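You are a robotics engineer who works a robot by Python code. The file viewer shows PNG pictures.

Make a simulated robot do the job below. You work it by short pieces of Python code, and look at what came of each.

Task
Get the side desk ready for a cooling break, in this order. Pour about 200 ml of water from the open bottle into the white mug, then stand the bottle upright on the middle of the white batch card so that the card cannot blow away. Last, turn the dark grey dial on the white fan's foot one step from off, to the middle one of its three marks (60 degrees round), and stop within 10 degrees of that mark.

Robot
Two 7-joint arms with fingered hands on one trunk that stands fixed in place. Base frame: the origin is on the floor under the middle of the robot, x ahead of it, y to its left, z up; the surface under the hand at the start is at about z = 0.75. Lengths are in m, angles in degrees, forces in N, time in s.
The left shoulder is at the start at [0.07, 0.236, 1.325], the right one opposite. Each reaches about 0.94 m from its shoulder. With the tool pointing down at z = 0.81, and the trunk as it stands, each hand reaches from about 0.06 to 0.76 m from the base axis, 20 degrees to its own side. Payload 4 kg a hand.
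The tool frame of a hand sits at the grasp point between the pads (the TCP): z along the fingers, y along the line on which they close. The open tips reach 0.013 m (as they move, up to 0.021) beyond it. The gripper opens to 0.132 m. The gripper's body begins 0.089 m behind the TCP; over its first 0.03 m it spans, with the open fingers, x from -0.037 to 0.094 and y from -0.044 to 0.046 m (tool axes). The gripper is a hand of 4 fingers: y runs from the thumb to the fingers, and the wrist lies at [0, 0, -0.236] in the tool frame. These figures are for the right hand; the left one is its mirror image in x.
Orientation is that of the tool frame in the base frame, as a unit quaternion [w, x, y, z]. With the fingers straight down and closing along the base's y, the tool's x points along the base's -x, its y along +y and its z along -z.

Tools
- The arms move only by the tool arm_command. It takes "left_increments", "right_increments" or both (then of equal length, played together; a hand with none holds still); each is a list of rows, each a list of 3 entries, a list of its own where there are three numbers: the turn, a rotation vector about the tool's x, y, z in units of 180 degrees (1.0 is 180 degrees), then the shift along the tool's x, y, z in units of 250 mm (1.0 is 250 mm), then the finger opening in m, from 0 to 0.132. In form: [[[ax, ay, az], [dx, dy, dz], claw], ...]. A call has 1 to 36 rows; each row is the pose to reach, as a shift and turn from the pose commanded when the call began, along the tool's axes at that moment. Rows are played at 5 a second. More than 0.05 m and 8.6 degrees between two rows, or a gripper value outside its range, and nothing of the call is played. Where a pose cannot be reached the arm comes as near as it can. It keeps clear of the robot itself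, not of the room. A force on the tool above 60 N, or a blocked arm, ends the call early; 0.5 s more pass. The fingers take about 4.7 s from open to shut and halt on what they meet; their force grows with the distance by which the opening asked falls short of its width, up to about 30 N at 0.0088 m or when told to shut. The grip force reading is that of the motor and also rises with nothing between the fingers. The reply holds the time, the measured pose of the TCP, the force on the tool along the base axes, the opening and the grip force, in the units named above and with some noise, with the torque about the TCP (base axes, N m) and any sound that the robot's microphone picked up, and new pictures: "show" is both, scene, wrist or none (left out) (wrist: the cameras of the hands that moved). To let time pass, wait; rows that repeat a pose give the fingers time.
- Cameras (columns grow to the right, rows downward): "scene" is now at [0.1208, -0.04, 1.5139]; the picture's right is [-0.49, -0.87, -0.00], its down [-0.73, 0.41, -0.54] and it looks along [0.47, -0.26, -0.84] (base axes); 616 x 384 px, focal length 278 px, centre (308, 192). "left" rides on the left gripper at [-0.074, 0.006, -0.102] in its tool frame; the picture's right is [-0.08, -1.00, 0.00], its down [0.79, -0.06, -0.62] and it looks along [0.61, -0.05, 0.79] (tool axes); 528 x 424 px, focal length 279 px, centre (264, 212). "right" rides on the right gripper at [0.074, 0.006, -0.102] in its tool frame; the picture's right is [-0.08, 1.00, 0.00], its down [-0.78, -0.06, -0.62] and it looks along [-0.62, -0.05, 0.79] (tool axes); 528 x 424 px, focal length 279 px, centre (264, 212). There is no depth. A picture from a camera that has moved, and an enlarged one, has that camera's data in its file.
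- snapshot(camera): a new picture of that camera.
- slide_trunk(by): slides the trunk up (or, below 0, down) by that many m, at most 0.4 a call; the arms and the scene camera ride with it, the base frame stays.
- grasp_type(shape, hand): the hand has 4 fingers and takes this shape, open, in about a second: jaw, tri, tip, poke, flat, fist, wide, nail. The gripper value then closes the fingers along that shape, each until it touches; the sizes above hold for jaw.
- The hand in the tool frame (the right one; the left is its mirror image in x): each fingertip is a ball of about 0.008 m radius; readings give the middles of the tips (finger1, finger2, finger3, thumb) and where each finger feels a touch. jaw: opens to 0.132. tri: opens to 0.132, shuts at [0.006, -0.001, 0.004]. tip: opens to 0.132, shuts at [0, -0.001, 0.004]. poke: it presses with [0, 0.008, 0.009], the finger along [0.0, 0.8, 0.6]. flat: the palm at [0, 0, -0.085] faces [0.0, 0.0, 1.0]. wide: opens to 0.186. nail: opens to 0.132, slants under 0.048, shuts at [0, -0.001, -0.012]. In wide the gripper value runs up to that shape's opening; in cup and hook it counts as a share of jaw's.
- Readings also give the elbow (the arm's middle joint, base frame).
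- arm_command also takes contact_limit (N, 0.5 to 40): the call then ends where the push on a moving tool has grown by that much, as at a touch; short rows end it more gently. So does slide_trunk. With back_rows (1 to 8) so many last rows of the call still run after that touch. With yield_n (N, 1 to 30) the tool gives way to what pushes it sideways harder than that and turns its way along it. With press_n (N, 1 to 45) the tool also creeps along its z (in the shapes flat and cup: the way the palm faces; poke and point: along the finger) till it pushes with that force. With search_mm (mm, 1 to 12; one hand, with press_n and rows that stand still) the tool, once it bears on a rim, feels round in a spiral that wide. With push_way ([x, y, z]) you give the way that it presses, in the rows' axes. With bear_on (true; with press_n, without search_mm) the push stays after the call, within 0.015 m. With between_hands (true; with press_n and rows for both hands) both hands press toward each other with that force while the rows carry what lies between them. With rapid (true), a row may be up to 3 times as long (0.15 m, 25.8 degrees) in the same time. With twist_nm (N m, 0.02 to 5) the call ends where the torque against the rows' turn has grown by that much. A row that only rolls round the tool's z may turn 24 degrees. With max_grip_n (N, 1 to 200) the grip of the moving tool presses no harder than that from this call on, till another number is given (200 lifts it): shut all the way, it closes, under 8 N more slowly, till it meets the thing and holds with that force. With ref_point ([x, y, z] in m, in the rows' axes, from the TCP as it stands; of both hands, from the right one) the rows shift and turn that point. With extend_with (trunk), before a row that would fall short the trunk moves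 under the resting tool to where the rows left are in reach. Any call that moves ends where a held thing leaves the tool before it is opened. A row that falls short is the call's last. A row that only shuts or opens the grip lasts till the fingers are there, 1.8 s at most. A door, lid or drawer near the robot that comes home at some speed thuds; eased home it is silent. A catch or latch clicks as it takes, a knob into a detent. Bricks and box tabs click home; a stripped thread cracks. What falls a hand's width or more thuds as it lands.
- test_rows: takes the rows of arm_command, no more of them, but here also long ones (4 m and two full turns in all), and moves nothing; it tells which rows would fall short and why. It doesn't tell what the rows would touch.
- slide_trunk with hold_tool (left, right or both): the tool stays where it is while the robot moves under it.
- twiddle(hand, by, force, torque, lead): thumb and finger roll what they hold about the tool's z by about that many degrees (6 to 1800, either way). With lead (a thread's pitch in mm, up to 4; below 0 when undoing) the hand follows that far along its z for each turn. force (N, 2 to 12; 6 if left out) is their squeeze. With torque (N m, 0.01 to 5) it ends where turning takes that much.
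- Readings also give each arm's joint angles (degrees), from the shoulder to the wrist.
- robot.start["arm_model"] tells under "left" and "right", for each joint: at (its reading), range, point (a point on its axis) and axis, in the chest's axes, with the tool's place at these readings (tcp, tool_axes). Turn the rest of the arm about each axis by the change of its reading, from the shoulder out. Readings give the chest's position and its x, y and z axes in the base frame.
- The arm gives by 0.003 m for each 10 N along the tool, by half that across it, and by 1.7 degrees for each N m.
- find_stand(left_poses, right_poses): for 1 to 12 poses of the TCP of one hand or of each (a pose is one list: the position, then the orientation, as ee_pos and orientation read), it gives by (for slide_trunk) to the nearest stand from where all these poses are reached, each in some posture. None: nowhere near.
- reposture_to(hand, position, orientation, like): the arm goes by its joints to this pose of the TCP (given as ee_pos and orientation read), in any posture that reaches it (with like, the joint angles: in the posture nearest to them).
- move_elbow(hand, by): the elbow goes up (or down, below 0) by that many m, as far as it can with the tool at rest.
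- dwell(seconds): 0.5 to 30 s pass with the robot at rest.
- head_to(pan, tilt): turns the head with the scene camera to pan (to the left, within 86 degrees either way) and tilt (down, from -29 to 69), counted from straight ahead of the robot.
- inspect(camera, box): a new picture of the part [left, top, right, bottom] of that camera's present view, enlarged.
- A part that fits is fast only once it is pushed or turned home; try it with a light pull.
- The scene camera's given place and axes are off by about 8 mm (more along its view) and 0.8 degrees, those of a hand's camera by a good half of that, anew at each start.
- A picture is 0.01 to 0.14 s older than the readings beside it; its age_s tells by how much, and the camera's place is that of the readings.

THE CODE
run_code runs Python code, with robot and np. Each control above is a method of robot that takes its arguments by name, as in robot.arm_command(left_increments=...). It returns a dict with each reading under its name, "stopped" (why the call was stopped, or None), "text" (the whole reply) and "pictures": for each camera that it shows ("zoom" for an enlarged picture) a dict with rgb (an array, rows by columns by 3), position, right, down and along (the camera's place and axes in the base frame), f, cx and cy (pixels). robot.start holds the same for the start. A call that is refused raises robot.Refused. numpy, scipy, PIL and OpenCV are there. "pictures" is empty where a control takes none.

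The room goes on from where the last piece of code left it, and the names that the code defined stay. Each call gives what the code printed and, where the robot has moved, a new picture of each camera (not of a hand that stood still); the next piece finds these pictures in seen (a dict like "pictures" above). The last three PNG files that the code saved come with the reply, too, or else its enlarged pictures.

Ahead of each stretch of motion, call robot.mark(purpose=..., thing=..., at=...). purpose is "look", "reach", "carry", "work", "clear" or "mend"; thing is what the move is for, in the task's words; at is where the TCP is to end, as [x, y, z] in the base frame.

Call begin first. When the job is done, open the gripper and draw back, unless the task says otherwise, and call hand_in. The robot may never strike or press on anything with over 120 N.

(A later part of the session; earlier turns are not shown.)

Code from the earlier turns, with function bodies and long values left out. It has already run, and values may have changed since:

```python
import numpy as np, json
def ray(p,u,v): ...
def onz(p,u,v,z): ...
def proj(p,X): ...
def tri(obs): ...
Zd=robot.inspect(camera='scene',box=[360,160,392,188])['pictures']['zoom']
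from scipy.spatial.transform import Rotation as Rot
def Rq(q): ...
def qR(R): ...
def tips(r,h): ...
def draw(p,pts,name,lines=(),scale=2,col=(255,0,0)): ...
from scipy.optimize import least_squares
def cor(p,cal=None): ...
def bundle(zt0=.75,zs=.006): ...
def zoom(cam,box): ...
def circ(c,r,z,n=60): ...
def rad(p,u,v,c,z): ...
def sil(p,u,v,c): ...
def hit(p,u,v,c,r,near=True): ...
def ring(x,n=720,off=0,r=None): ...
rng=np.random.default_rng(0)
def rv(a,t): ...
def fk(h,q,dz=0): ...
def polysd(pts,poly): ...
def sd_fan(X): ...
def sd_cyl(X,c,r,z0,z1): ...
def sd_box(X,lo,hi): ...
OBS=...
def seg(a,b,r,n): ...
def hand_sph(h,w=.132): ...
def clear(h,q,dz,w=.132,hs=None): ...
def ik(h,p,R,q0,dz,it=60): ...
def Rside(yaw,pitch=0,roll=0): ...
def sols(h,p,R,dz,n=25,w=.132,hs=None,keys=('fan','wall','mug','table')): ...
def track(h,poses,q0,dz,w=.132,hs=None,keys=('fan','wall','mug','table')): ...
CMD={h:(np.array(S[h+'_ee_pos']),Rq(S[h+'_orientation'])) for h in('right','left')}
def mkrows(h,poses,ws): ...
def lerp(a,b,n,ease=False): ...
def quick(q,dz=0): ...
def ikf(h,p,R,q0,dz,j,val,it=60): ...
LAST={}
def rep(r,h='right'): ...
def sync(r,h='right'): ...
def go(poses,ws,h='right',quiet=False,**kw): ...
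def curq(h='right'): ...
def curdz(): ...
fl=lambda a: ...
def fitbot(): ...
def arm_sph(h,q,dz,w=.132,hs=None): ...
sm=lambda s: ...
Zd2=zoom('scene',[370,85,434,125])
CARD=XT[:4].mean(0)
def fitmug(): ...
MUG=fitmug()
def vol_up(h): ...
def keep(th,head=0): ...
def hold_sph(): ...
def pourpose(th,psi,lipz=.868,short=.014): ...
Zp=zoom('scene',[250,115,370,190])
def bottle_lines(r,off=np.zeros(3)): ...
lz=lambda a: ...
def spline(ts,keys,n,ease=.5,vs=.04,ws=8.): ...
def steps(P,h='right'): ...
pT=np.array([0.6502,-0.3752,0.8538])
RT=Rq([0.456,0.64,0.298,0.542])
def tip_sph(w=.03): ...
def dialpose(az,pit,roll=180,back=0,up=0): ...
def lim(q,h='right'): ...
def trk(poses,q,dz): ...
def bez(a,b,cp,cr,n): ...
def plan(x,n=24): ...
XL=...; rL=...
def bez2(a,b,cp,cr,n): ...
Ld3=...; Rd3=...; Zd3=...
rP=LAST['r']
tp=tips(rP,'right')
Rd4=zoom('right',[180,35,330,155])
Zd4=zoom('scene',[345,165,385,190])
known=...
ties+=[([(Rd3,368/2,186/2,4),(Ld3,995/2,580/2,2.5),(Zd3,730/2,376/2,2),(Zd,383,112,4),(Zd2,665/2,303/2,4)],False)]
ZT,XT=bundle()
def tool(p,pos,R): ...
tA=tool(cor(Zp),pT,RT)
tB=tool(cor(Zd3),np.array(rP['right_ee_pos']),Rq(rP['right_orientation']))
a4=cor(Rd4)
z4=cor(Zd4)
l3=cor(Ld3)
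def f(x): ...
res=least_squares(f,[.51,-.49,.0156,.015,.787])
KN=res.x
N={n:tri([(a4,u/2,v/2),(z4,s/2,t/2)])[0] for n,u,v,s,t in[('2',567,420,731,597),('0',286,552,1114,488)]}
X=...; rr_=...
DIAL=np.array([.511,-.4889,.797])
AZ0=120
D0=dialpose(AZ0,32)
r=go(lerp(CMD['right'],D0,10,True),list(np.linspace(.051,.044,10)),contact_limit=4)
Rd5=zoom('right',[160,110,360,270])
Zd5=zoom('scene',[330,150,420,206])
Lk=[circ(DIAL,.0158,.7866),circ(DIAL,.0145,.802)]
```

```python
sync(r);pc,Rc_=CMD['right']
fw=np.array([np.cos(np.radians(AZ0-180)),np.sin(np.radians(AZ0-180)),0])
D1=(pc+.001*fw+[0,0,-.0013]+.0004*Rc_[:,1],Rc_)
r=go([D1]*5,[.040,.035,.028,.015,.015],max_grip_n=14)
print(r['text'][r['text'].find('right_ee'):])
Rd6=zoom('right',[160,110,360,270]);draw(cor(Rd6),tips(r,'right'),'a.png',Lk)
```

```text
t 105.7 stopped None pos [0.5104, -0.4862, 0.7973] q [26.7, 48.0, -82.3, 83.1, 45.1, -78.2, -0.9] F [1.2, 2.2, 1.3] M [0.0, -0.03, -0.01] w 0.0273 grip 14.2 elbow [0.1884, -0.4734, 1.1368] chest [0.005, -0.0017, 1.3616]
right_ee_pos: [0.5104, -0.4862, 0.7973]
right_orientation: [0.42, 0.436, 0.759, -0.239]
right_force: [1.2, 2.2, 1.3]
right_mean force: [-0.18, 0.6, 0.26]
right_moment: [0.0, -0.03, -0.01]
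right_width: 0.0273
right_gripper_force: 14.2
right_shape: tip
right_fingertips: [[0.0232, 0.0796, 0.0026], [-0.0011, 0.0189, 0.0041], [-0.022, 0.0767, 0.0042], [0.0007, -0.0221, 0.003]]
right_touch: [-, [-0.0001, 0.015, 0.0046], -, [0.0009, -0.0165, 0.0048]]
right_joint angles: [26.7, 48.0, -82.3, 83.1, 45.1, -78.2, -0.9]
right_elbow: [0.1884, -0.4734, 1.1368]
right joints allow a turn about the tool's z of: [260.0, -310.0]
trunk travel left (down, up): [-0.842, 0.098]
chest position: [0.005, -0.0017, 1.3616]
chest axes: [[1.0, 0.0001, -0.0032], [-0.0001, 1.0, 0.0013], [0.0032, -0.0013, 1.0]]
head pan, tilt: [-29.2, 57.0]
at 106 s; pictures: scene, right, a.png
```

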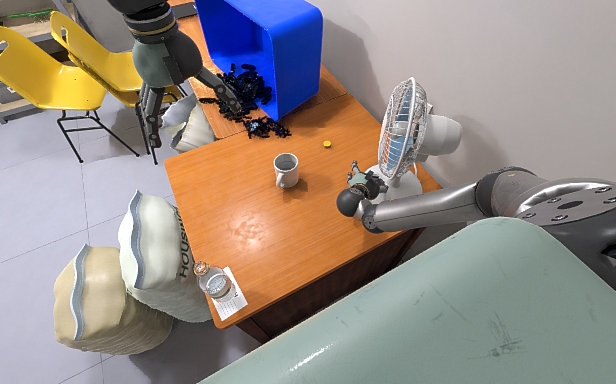

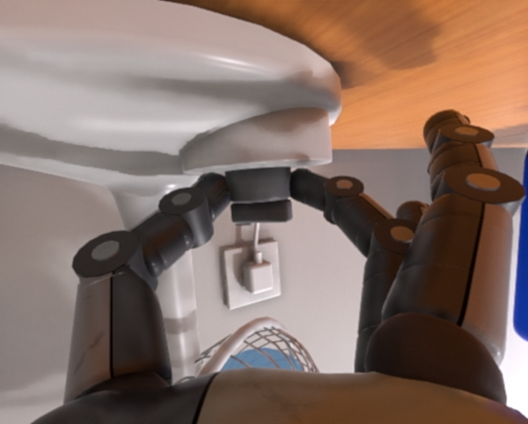

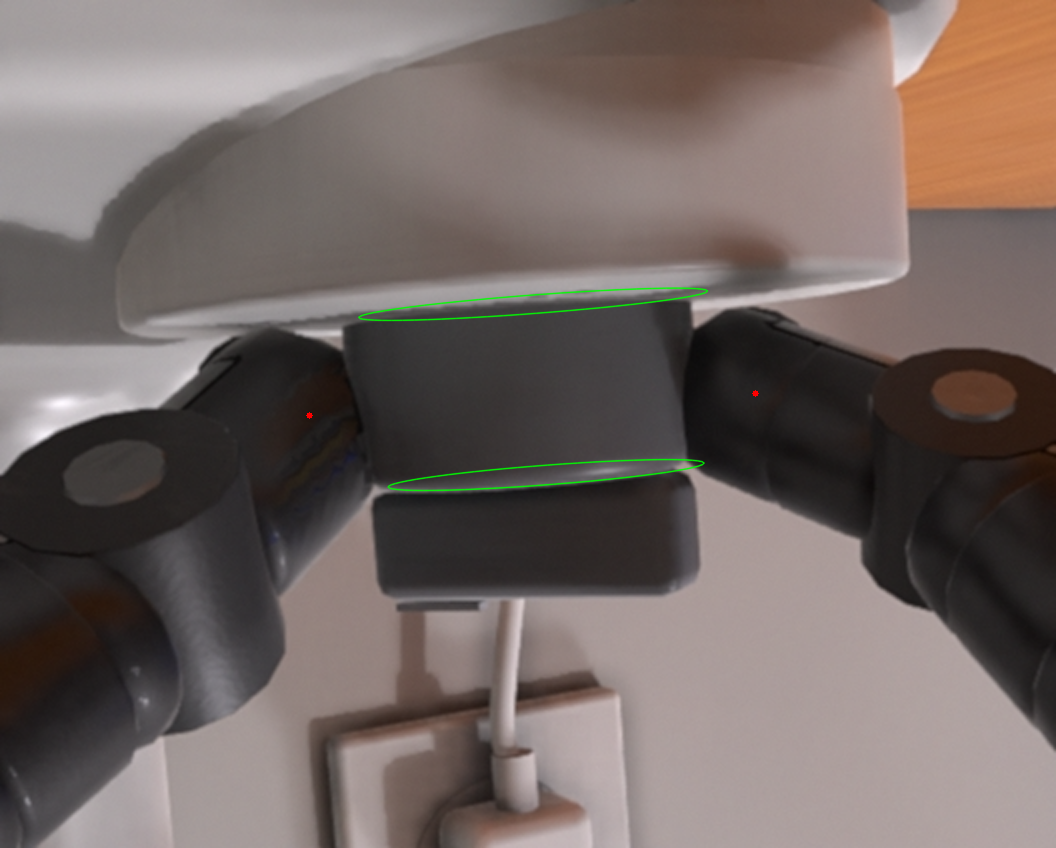

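```python
pc,Rc_=CMD['right'];PIVT=np.array([0,-.0006,.005]);PIV=pc+Rc_@PIVT;RK=Rc_.copy()
def turnpose(a):
    R=rv([0,0,1],-np.radians(a))@RK@rv([0,1,0],np.radians(a/10))
    return PIV-R@(PIVT+[0,-.0003,0]),R
print(np.degrees(np.arcsin(-turnpose(60)[1][2,2])))
i=np.arange(18)+.5;v=np.minimum(1,np.minimum(i,18-i)/3);ang=60*np.cumsum(v)/v.sum()
P=[turnpose(a) for a in ang]
tt=robot.test_rows(right_increments=mkrows('right',P+[turnpose(66)],.015))['text'];print(tt)
assert tt.startswith('every') and np.degrees(np.arcsin(-turnpose(60)[1][2,2]))>36
robot.mark(purpose='work',thing="turn the dark grey dial to the middle mark",at=fl(P[-1][0]))
r=go(P,.015,contact_limit=8,twist_nm=.45)
print(r['text'][r['text'].find('right_ee'):]);print([k for k in r if 'sound' in k])
Rd7=zoom('right',[160,110,360,270]);Zd7=zoom('scene',[350,165,398,195])
draw(cor(Rd7),[],'a.png',Lk);draw(cor(Zd7),[],'b.png',Lk[:1])
```

```text
38.195927203853664
every row is in reach
right fingertips at the last pose, as now bent (base frame): [[0.585, -0.525, 0.78], [0.528, -0.503, 0.797], [0.566, -0.547, 0.815], [0.495, -0.477, 0.797]]
t 109.6 stopped None pos [0.5147, -0.487, 0.7983] q [37.8, 17.0, -46.4, 33.1, 36.0, -98.8, 11.1] F [1.7, 2.7, 1.1] M [-0.02, 0.02, 0.01] w 0.027 grip 14.0 elbow [0.2945, -0.3162, 1.1111] chest [0.0061, -0.0009, 1.3626]
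right_ee_pos: [0.5147, -0.487, 0.7983]
right_orientation: [0.224, 0.778, 0.446, -0.381]
right_force: [1.7, 2.7, 1.1]
right_moment: [-0.02, 0.02, 0.01]
right_width: 0.027
right_gripper_force: 14.0
right_shape: tip
right_fingertips: [[0.0232, 0.0796, 0.0026], [-0.0011, 0.0189, 0.0041], [-0.022, 0.0767, 0.0042], [0.0007, -0.0221, 0.003]]
right_touch: [-, [0.0001, 0.0149, 0.005], -, [0.0001, -0.016, 0.005]]
right_joint angles: [37.8, 17.0, -46.4, 33.1, 36.0, -98.8, 11.1]
right_elbow: [0.2945, -0.3162, 1.1111]
right joints allow a turn about the tool's z of: [170.0, -260.0]
trunk travel left (down, up): [-0.842, 0.098]
chest position: [0.0061, -0.0009, 1.3626]
chest axes: [[1.0, -0.0001, -0.0042], [0.0001, 1.0, 0.0009], [0.0042, -0.0009, 1.0]]
head pan, tilt: [-29.2, 57.0]
heard: click
[]
at 110 s; pictures: scene, right, a.png, b.png
```

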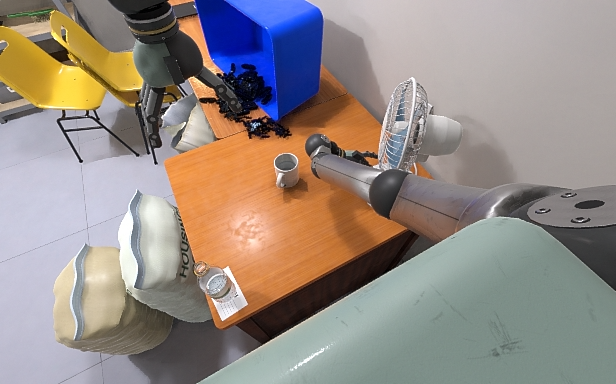

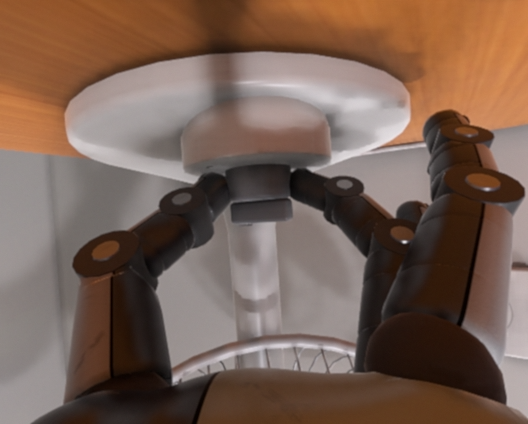

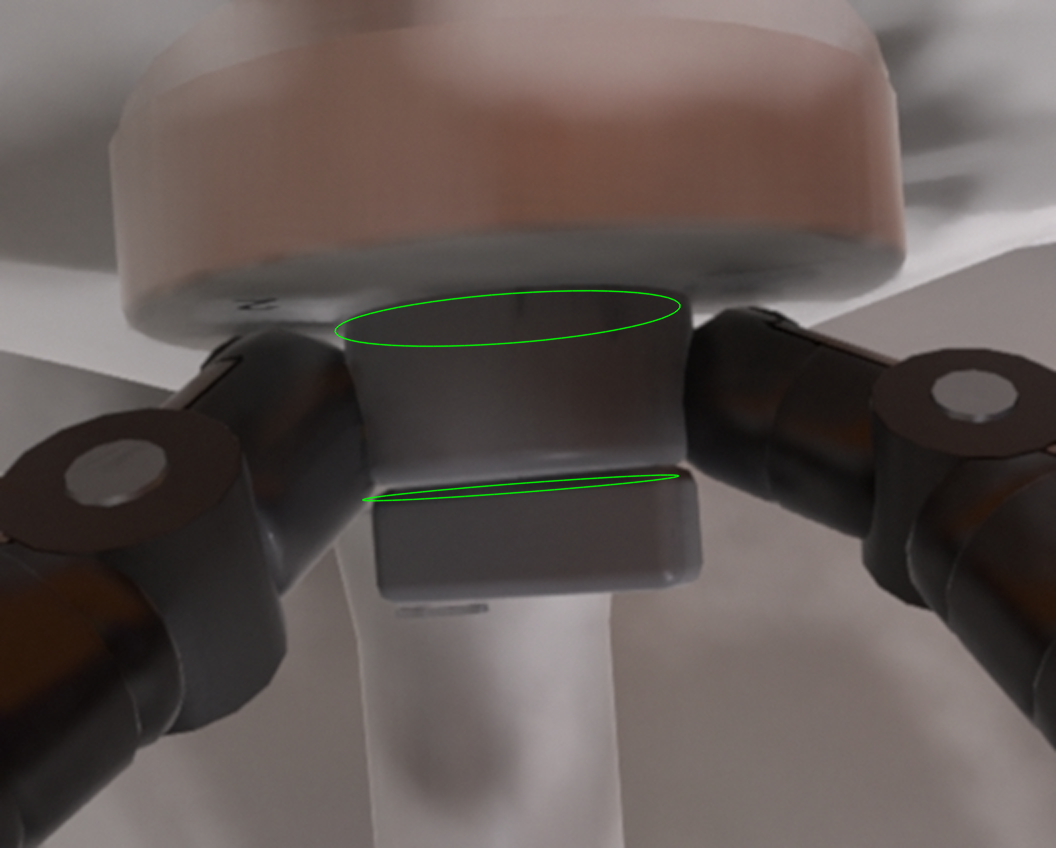

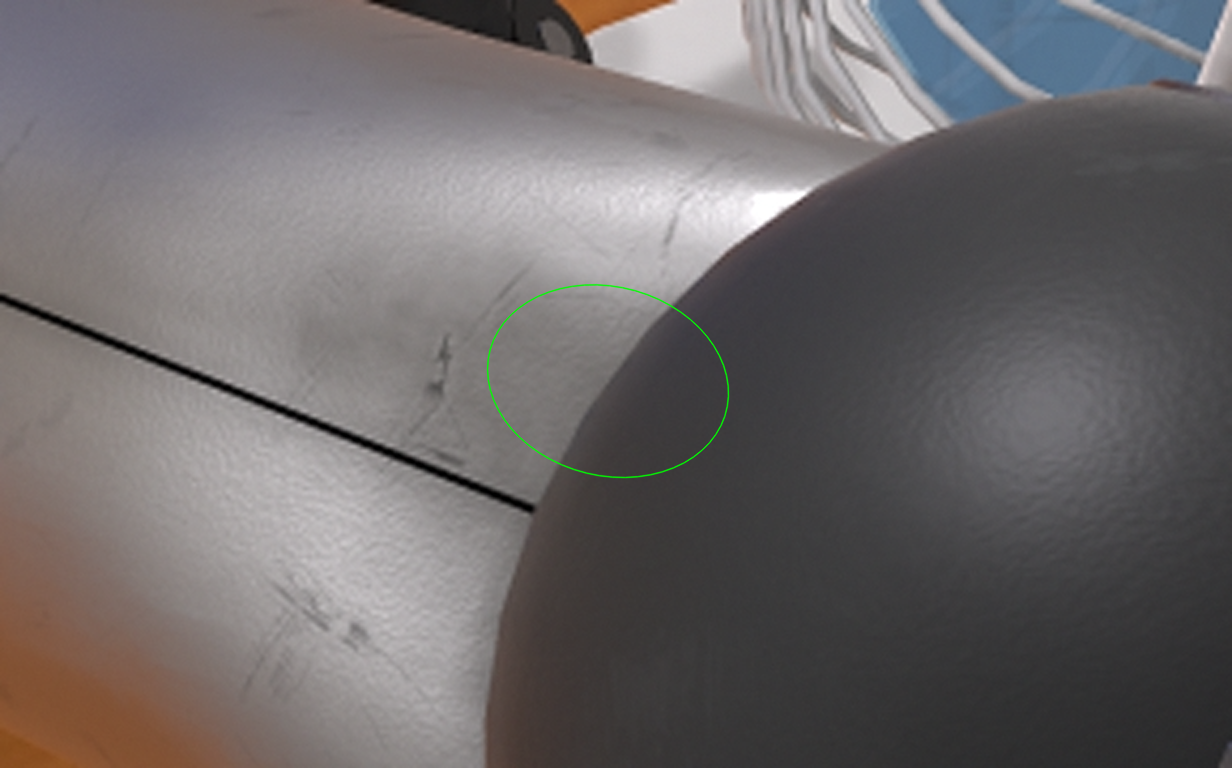

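```python
Ld7=zoom('left',[468,80,528,128])
def ptr(a,z=.814): return np.array([[*DIAL[:2],z],[DIAL[0]+.025*np.cos(np.radians(a)),DIAL[1]+.025*np.sin(np.radians(a)),z]])
draw(cor(Ld7),[],'a.png',[ptr(160),ptr(180)])
sync(r);pc,Rc_=CMD['right']
B1=(pc-.045*Rc_[:,2]+[0,0,.004],Rc_)
yaw0=np.degrees(np.arctan2(Rc_[1,2],Rc_[0,2]));print(yaw0)
PR=spline([0,.35,1],[[*pc,yaw0,38.2,180],[*B1[0],yaw0+1,39,180],[.50,-.35,.90,-95,52,180]],14)
Q=trk(PR,curq(),curdz())
for q in Q:
    c=clear('right',q,curdz(),hs=tip_sph(.06));print(q.round(),c['fan'],c['mug'],c['base'])
print(steps(PR),robot.test_rows(right_increments=mkrows('right',PR,.06))['text'])
XL,rL=arm_sph('left',curq('left'),curdz());X,rr_=arm_sph('right',Q[-1],curdz(),hs=tip_sph(.1));print((np.linalg.norm(XL[:,None]-X[None],axis=2)-rL[:,None]-rr_[None]).min())
print(proj(cor(seen['scene']|{'cam':'scene'}),np.vstack([fk('right',Q[-1],curdz())[2][3:6],DIAL])))
```

```text
-119.72347231578885
Traceback (most recent call last):
  File "code50", line 10, in <module>
    for q in Q:
             ^
TypeError: 'NoneType' object is not iterable
at 112 s; pictures: a.png
```

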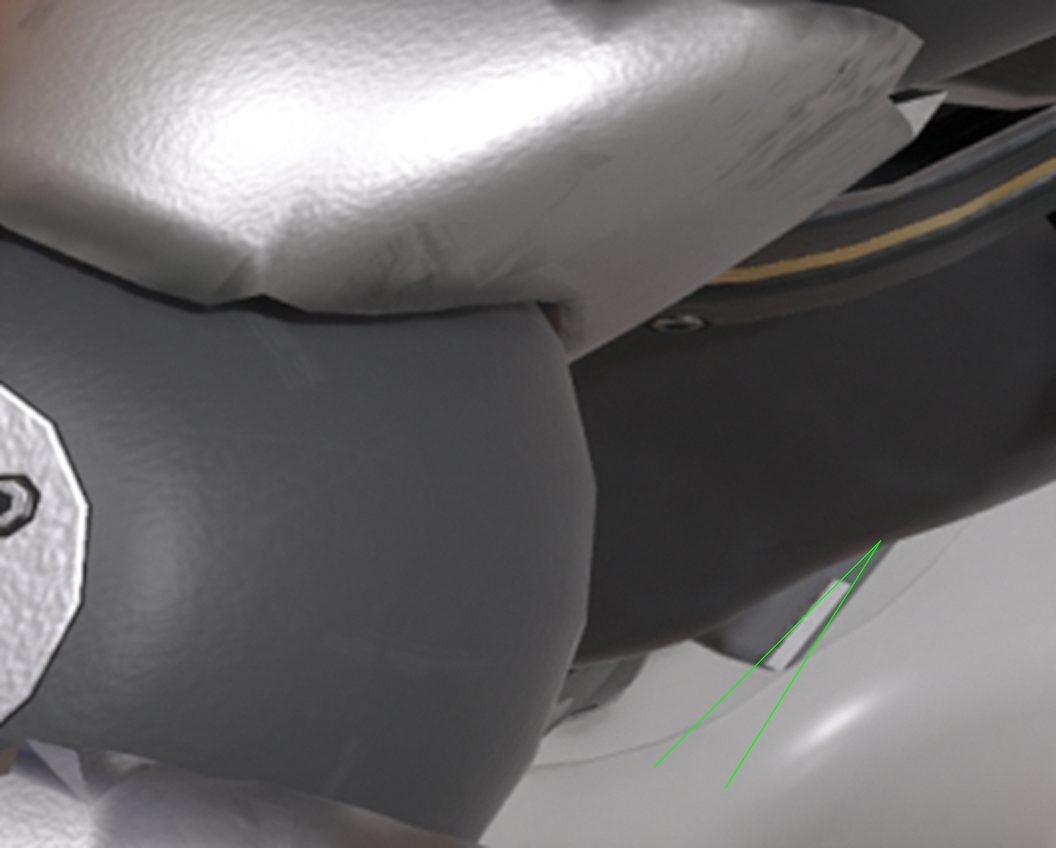

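```python
out=[]
for i in range(150):
    E=[rng.uniform(.45,.52),rng.uniform(-.36,-.28),rng.uniform(.85,.92),rng.uniform(-70,-30),rng.uniform(25,45),180]
    Bm=[*(pc-.04*Rc_[:,2]+[-.004,0,.002]),yaw0+rng.uniform(4,12),37,180]
    PR=spline([0,.3,1],[[*pc,yaw0,38.2,180],Bm,E],18)
    Q=trk(PR,curq(),curdz())
    if Q is None: continue
    hs=tip_sph(.07);cl=[clear('right',q,curdz(),hs=hs) for q in Q]
    out.append((min(lim(q) for q in Q),min(c['fan'][0] for c in cl),min(c['mug'][0] for c in cl),min(v[0] for v in cl[-1].values()),E,PR,Q))
out.sort(key=lambda o:-min(o[0],10)-200*min(o[1],.04)-100*min(o[3],.08))
for o in out[:4]: print(np.round(o[:4],3),np.round(o[4],2),o[6][-1].round(),steps(o[5]),robot.test_rows(right_increments=mkrows('right',o[5],.06))['text'][:60])
PR=out[0][5]
for p,R in PR[:8]:
    T=p+np.array([[0,.033,.005],[0,-.035,.004]])@R.T;print((sd_cyl(T,DIAL,.016,.786,.815)-.008).round(3),(OBS['base'](T)-.008).round(3))
```

```text
[7.109 0.044 0.058 0.075] [  0.46  -0.34   0.85 -37.27  42.26 180.  ] [  53.   55. -119.  115.   36.  -84.   11.] (np.float64(0.01544474774537251), np.float64(5.9112563397110875)) every row is in reach
right fingertips at the last pose, as 
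[6.265 0.044 0.027 0.072] [  0.49  -0.29   0.87 -34.06  44.41 180.  ] [  43.   52. -100.  115.   34.  -86.   -1.] (np.float64(0.017640742235748196), np.float64(6.146378444775776)) every row is in reach
right fingertips at the last pose, as 
[5.282 0.044 0.058 0.079] [  0.45  -0.35   0.85 -51.98  43.84 180.  ] [ 38.  53. -97. 111.  38. -93.   7.] (np.float64(0.015635082890108728), np.float64(4.96656405311063)) every row is in reach
right fingertips at the last pose, as 
[5.643 0.045 0.048 0.075] [  0.46  -0.32   0.86 -30.39  38.95 180.  ] [  70.   48. -141.  116.   33.  -85.   24.] (np.float64(0.018218614326204658), np.float64(6.468833162912821)) every row is in reach
right fingertips at the last pose, as 
[0.012 0.008] [0.017 0.008]
[0.015 0.008] [0.027 0.017]
[0.019 0.011] [0.036 0.029]
[0.025 0.021] [0.045 0.042]
[0.033 0.031] [0.051 0.051]
[0.042 0.041] [0.057 0.055]
[0.051 0.05 ] [0.064 0.059]
[0.061 0.058] [0.07  0.062]
at 115 s; pictures: scene
```

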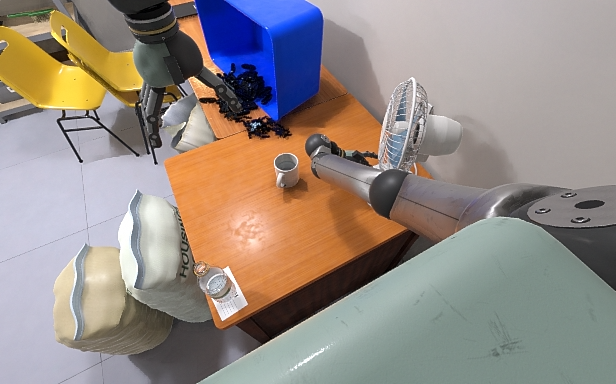

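```python
robot.mark(purpose='clear',thing='dial',at=fl(PR[-1][0]))
r=go([(pc,Rc_)]*2+PR,[.04,.054]+list(np.linspace(.056,.132,len(PR))))
print(r['text'][-200:],clear('right',curq(),curdz(),hs=tip_sph(.1)))
Zd8=zoom('scene',[352,168,394,194]);Ld8=zoom('left',[468,80,528,128]);Ze=zoom('scene',[160,120,480,335])
draw(cor(Zd8),[],'a.png',[ptr(160),ptr(180),ptr(170,.7868),Lk[0]]);draw(cor(Ld8),[],'b.png',[ptr(160),ptr(180),ptr(170,.7868)]);draw(cor(Ze),[],'c.png',[circ(MUG,MUG[3],MUG[2]),circ(CARD,.031,.756)])
```

```text
t 121.9 stopped None pos [0.4536, -0.3398, 0.8538] q [56.7, 54.6, -123.8, 115.9, 35.9, -84.8, 14.2] F [0.8, 0.8, -0.2] M [-0.02, -0.02, -0.02] w 0.1319 grip 0.0 elbow [0.2456, -0.5029, 1.2243] chest [0.0041, -0.0025, 1.3619]
0.0]
trunk travel left (down, up): [-0.842, 0.098]
chest position: [0.0041, -0.0025, 1.3619]
chest axes: [[1.0, 0.0, -0.0033], [0.0, 1.0, 0.0015], [0.0033, -0.0015, 1.0]]
head pan, tilt: [-29.2, 57.0] {'fan': (0.07, 30), 'table': (0.088, 48), 'wall': (0.161, 7), 'mug': (0.087, 41), 'base': (0.088, 34), 'cap': (0.283, 26), 'bin': (0.404, 41), 'bottle': (0.256, 60)}
at 123 s; pictures: scene, right, a.png, b.png, c.png
```

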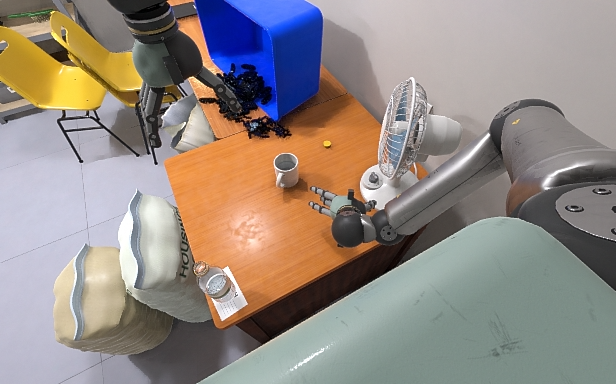

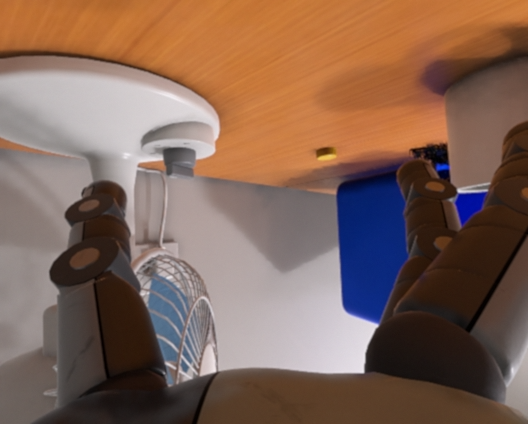

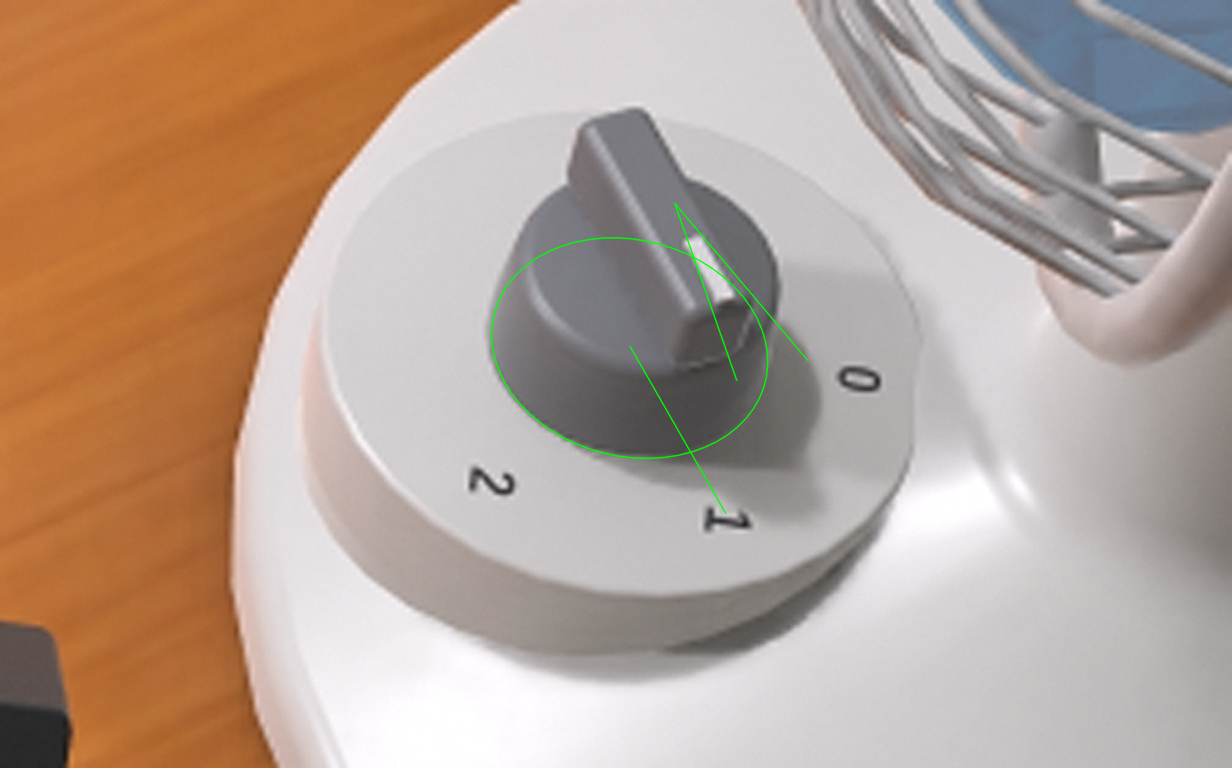

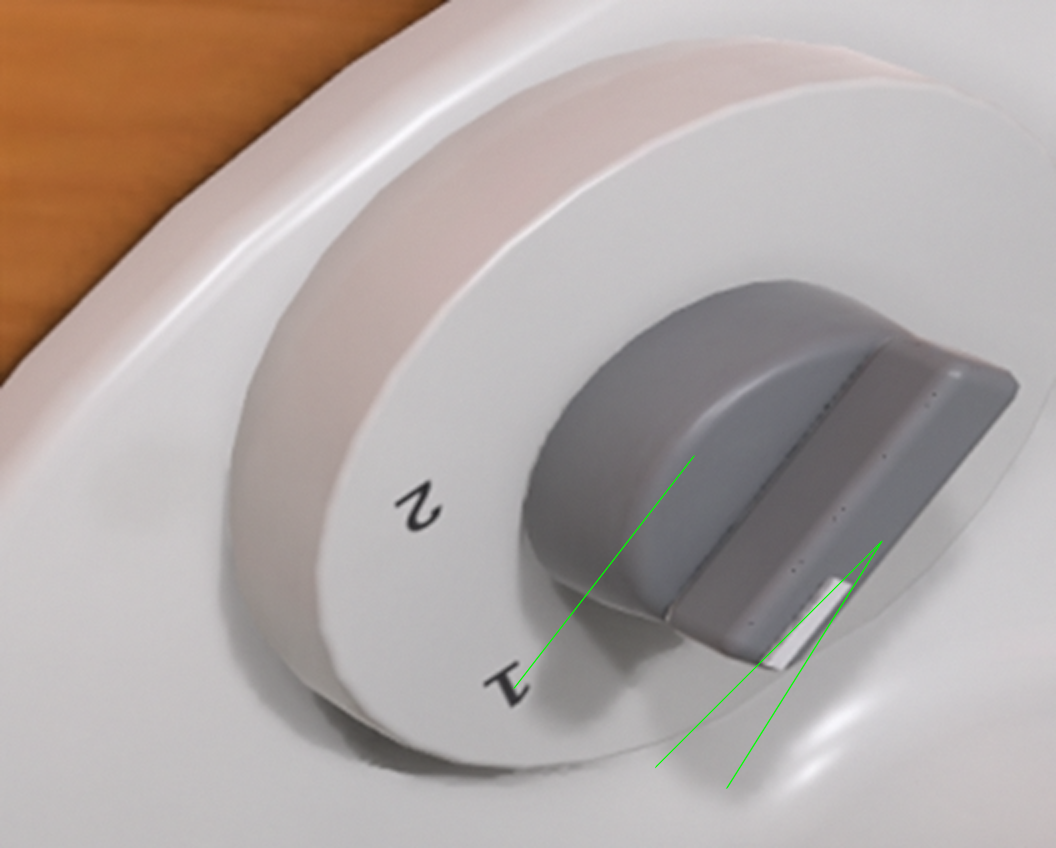

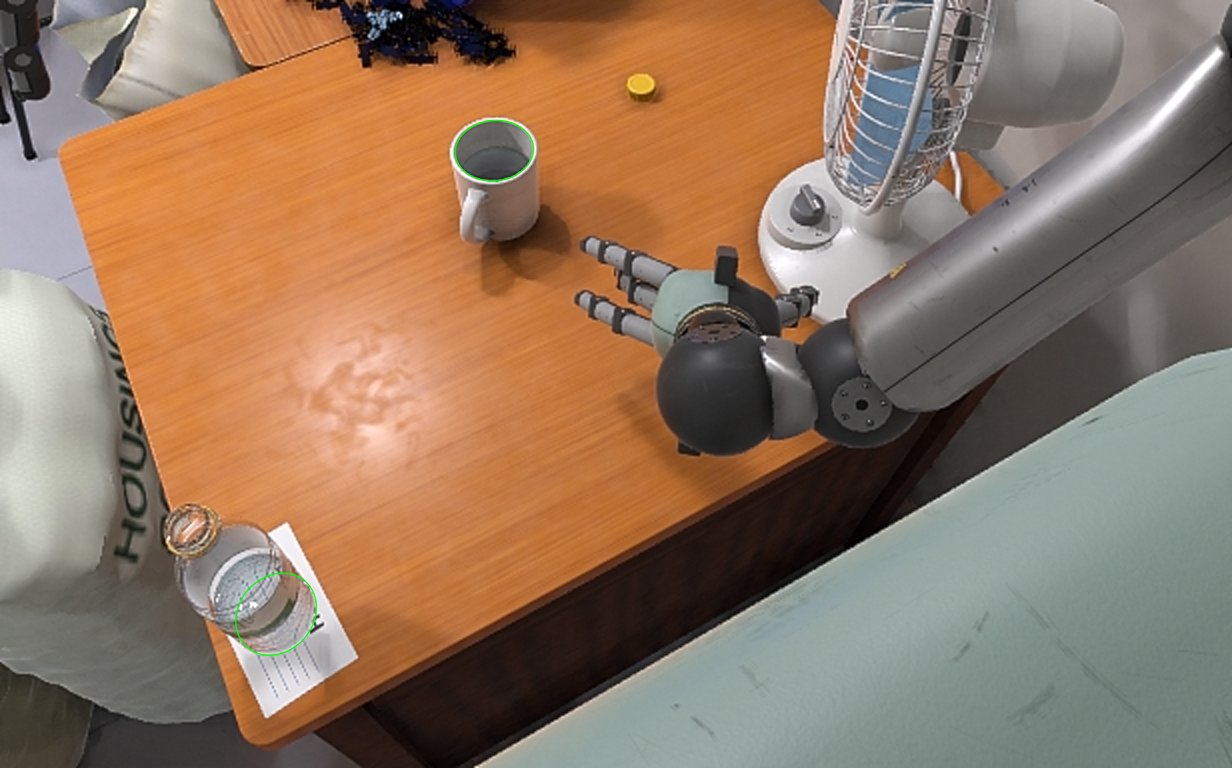

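Request:
hand_in()

```text
Handed in.
```

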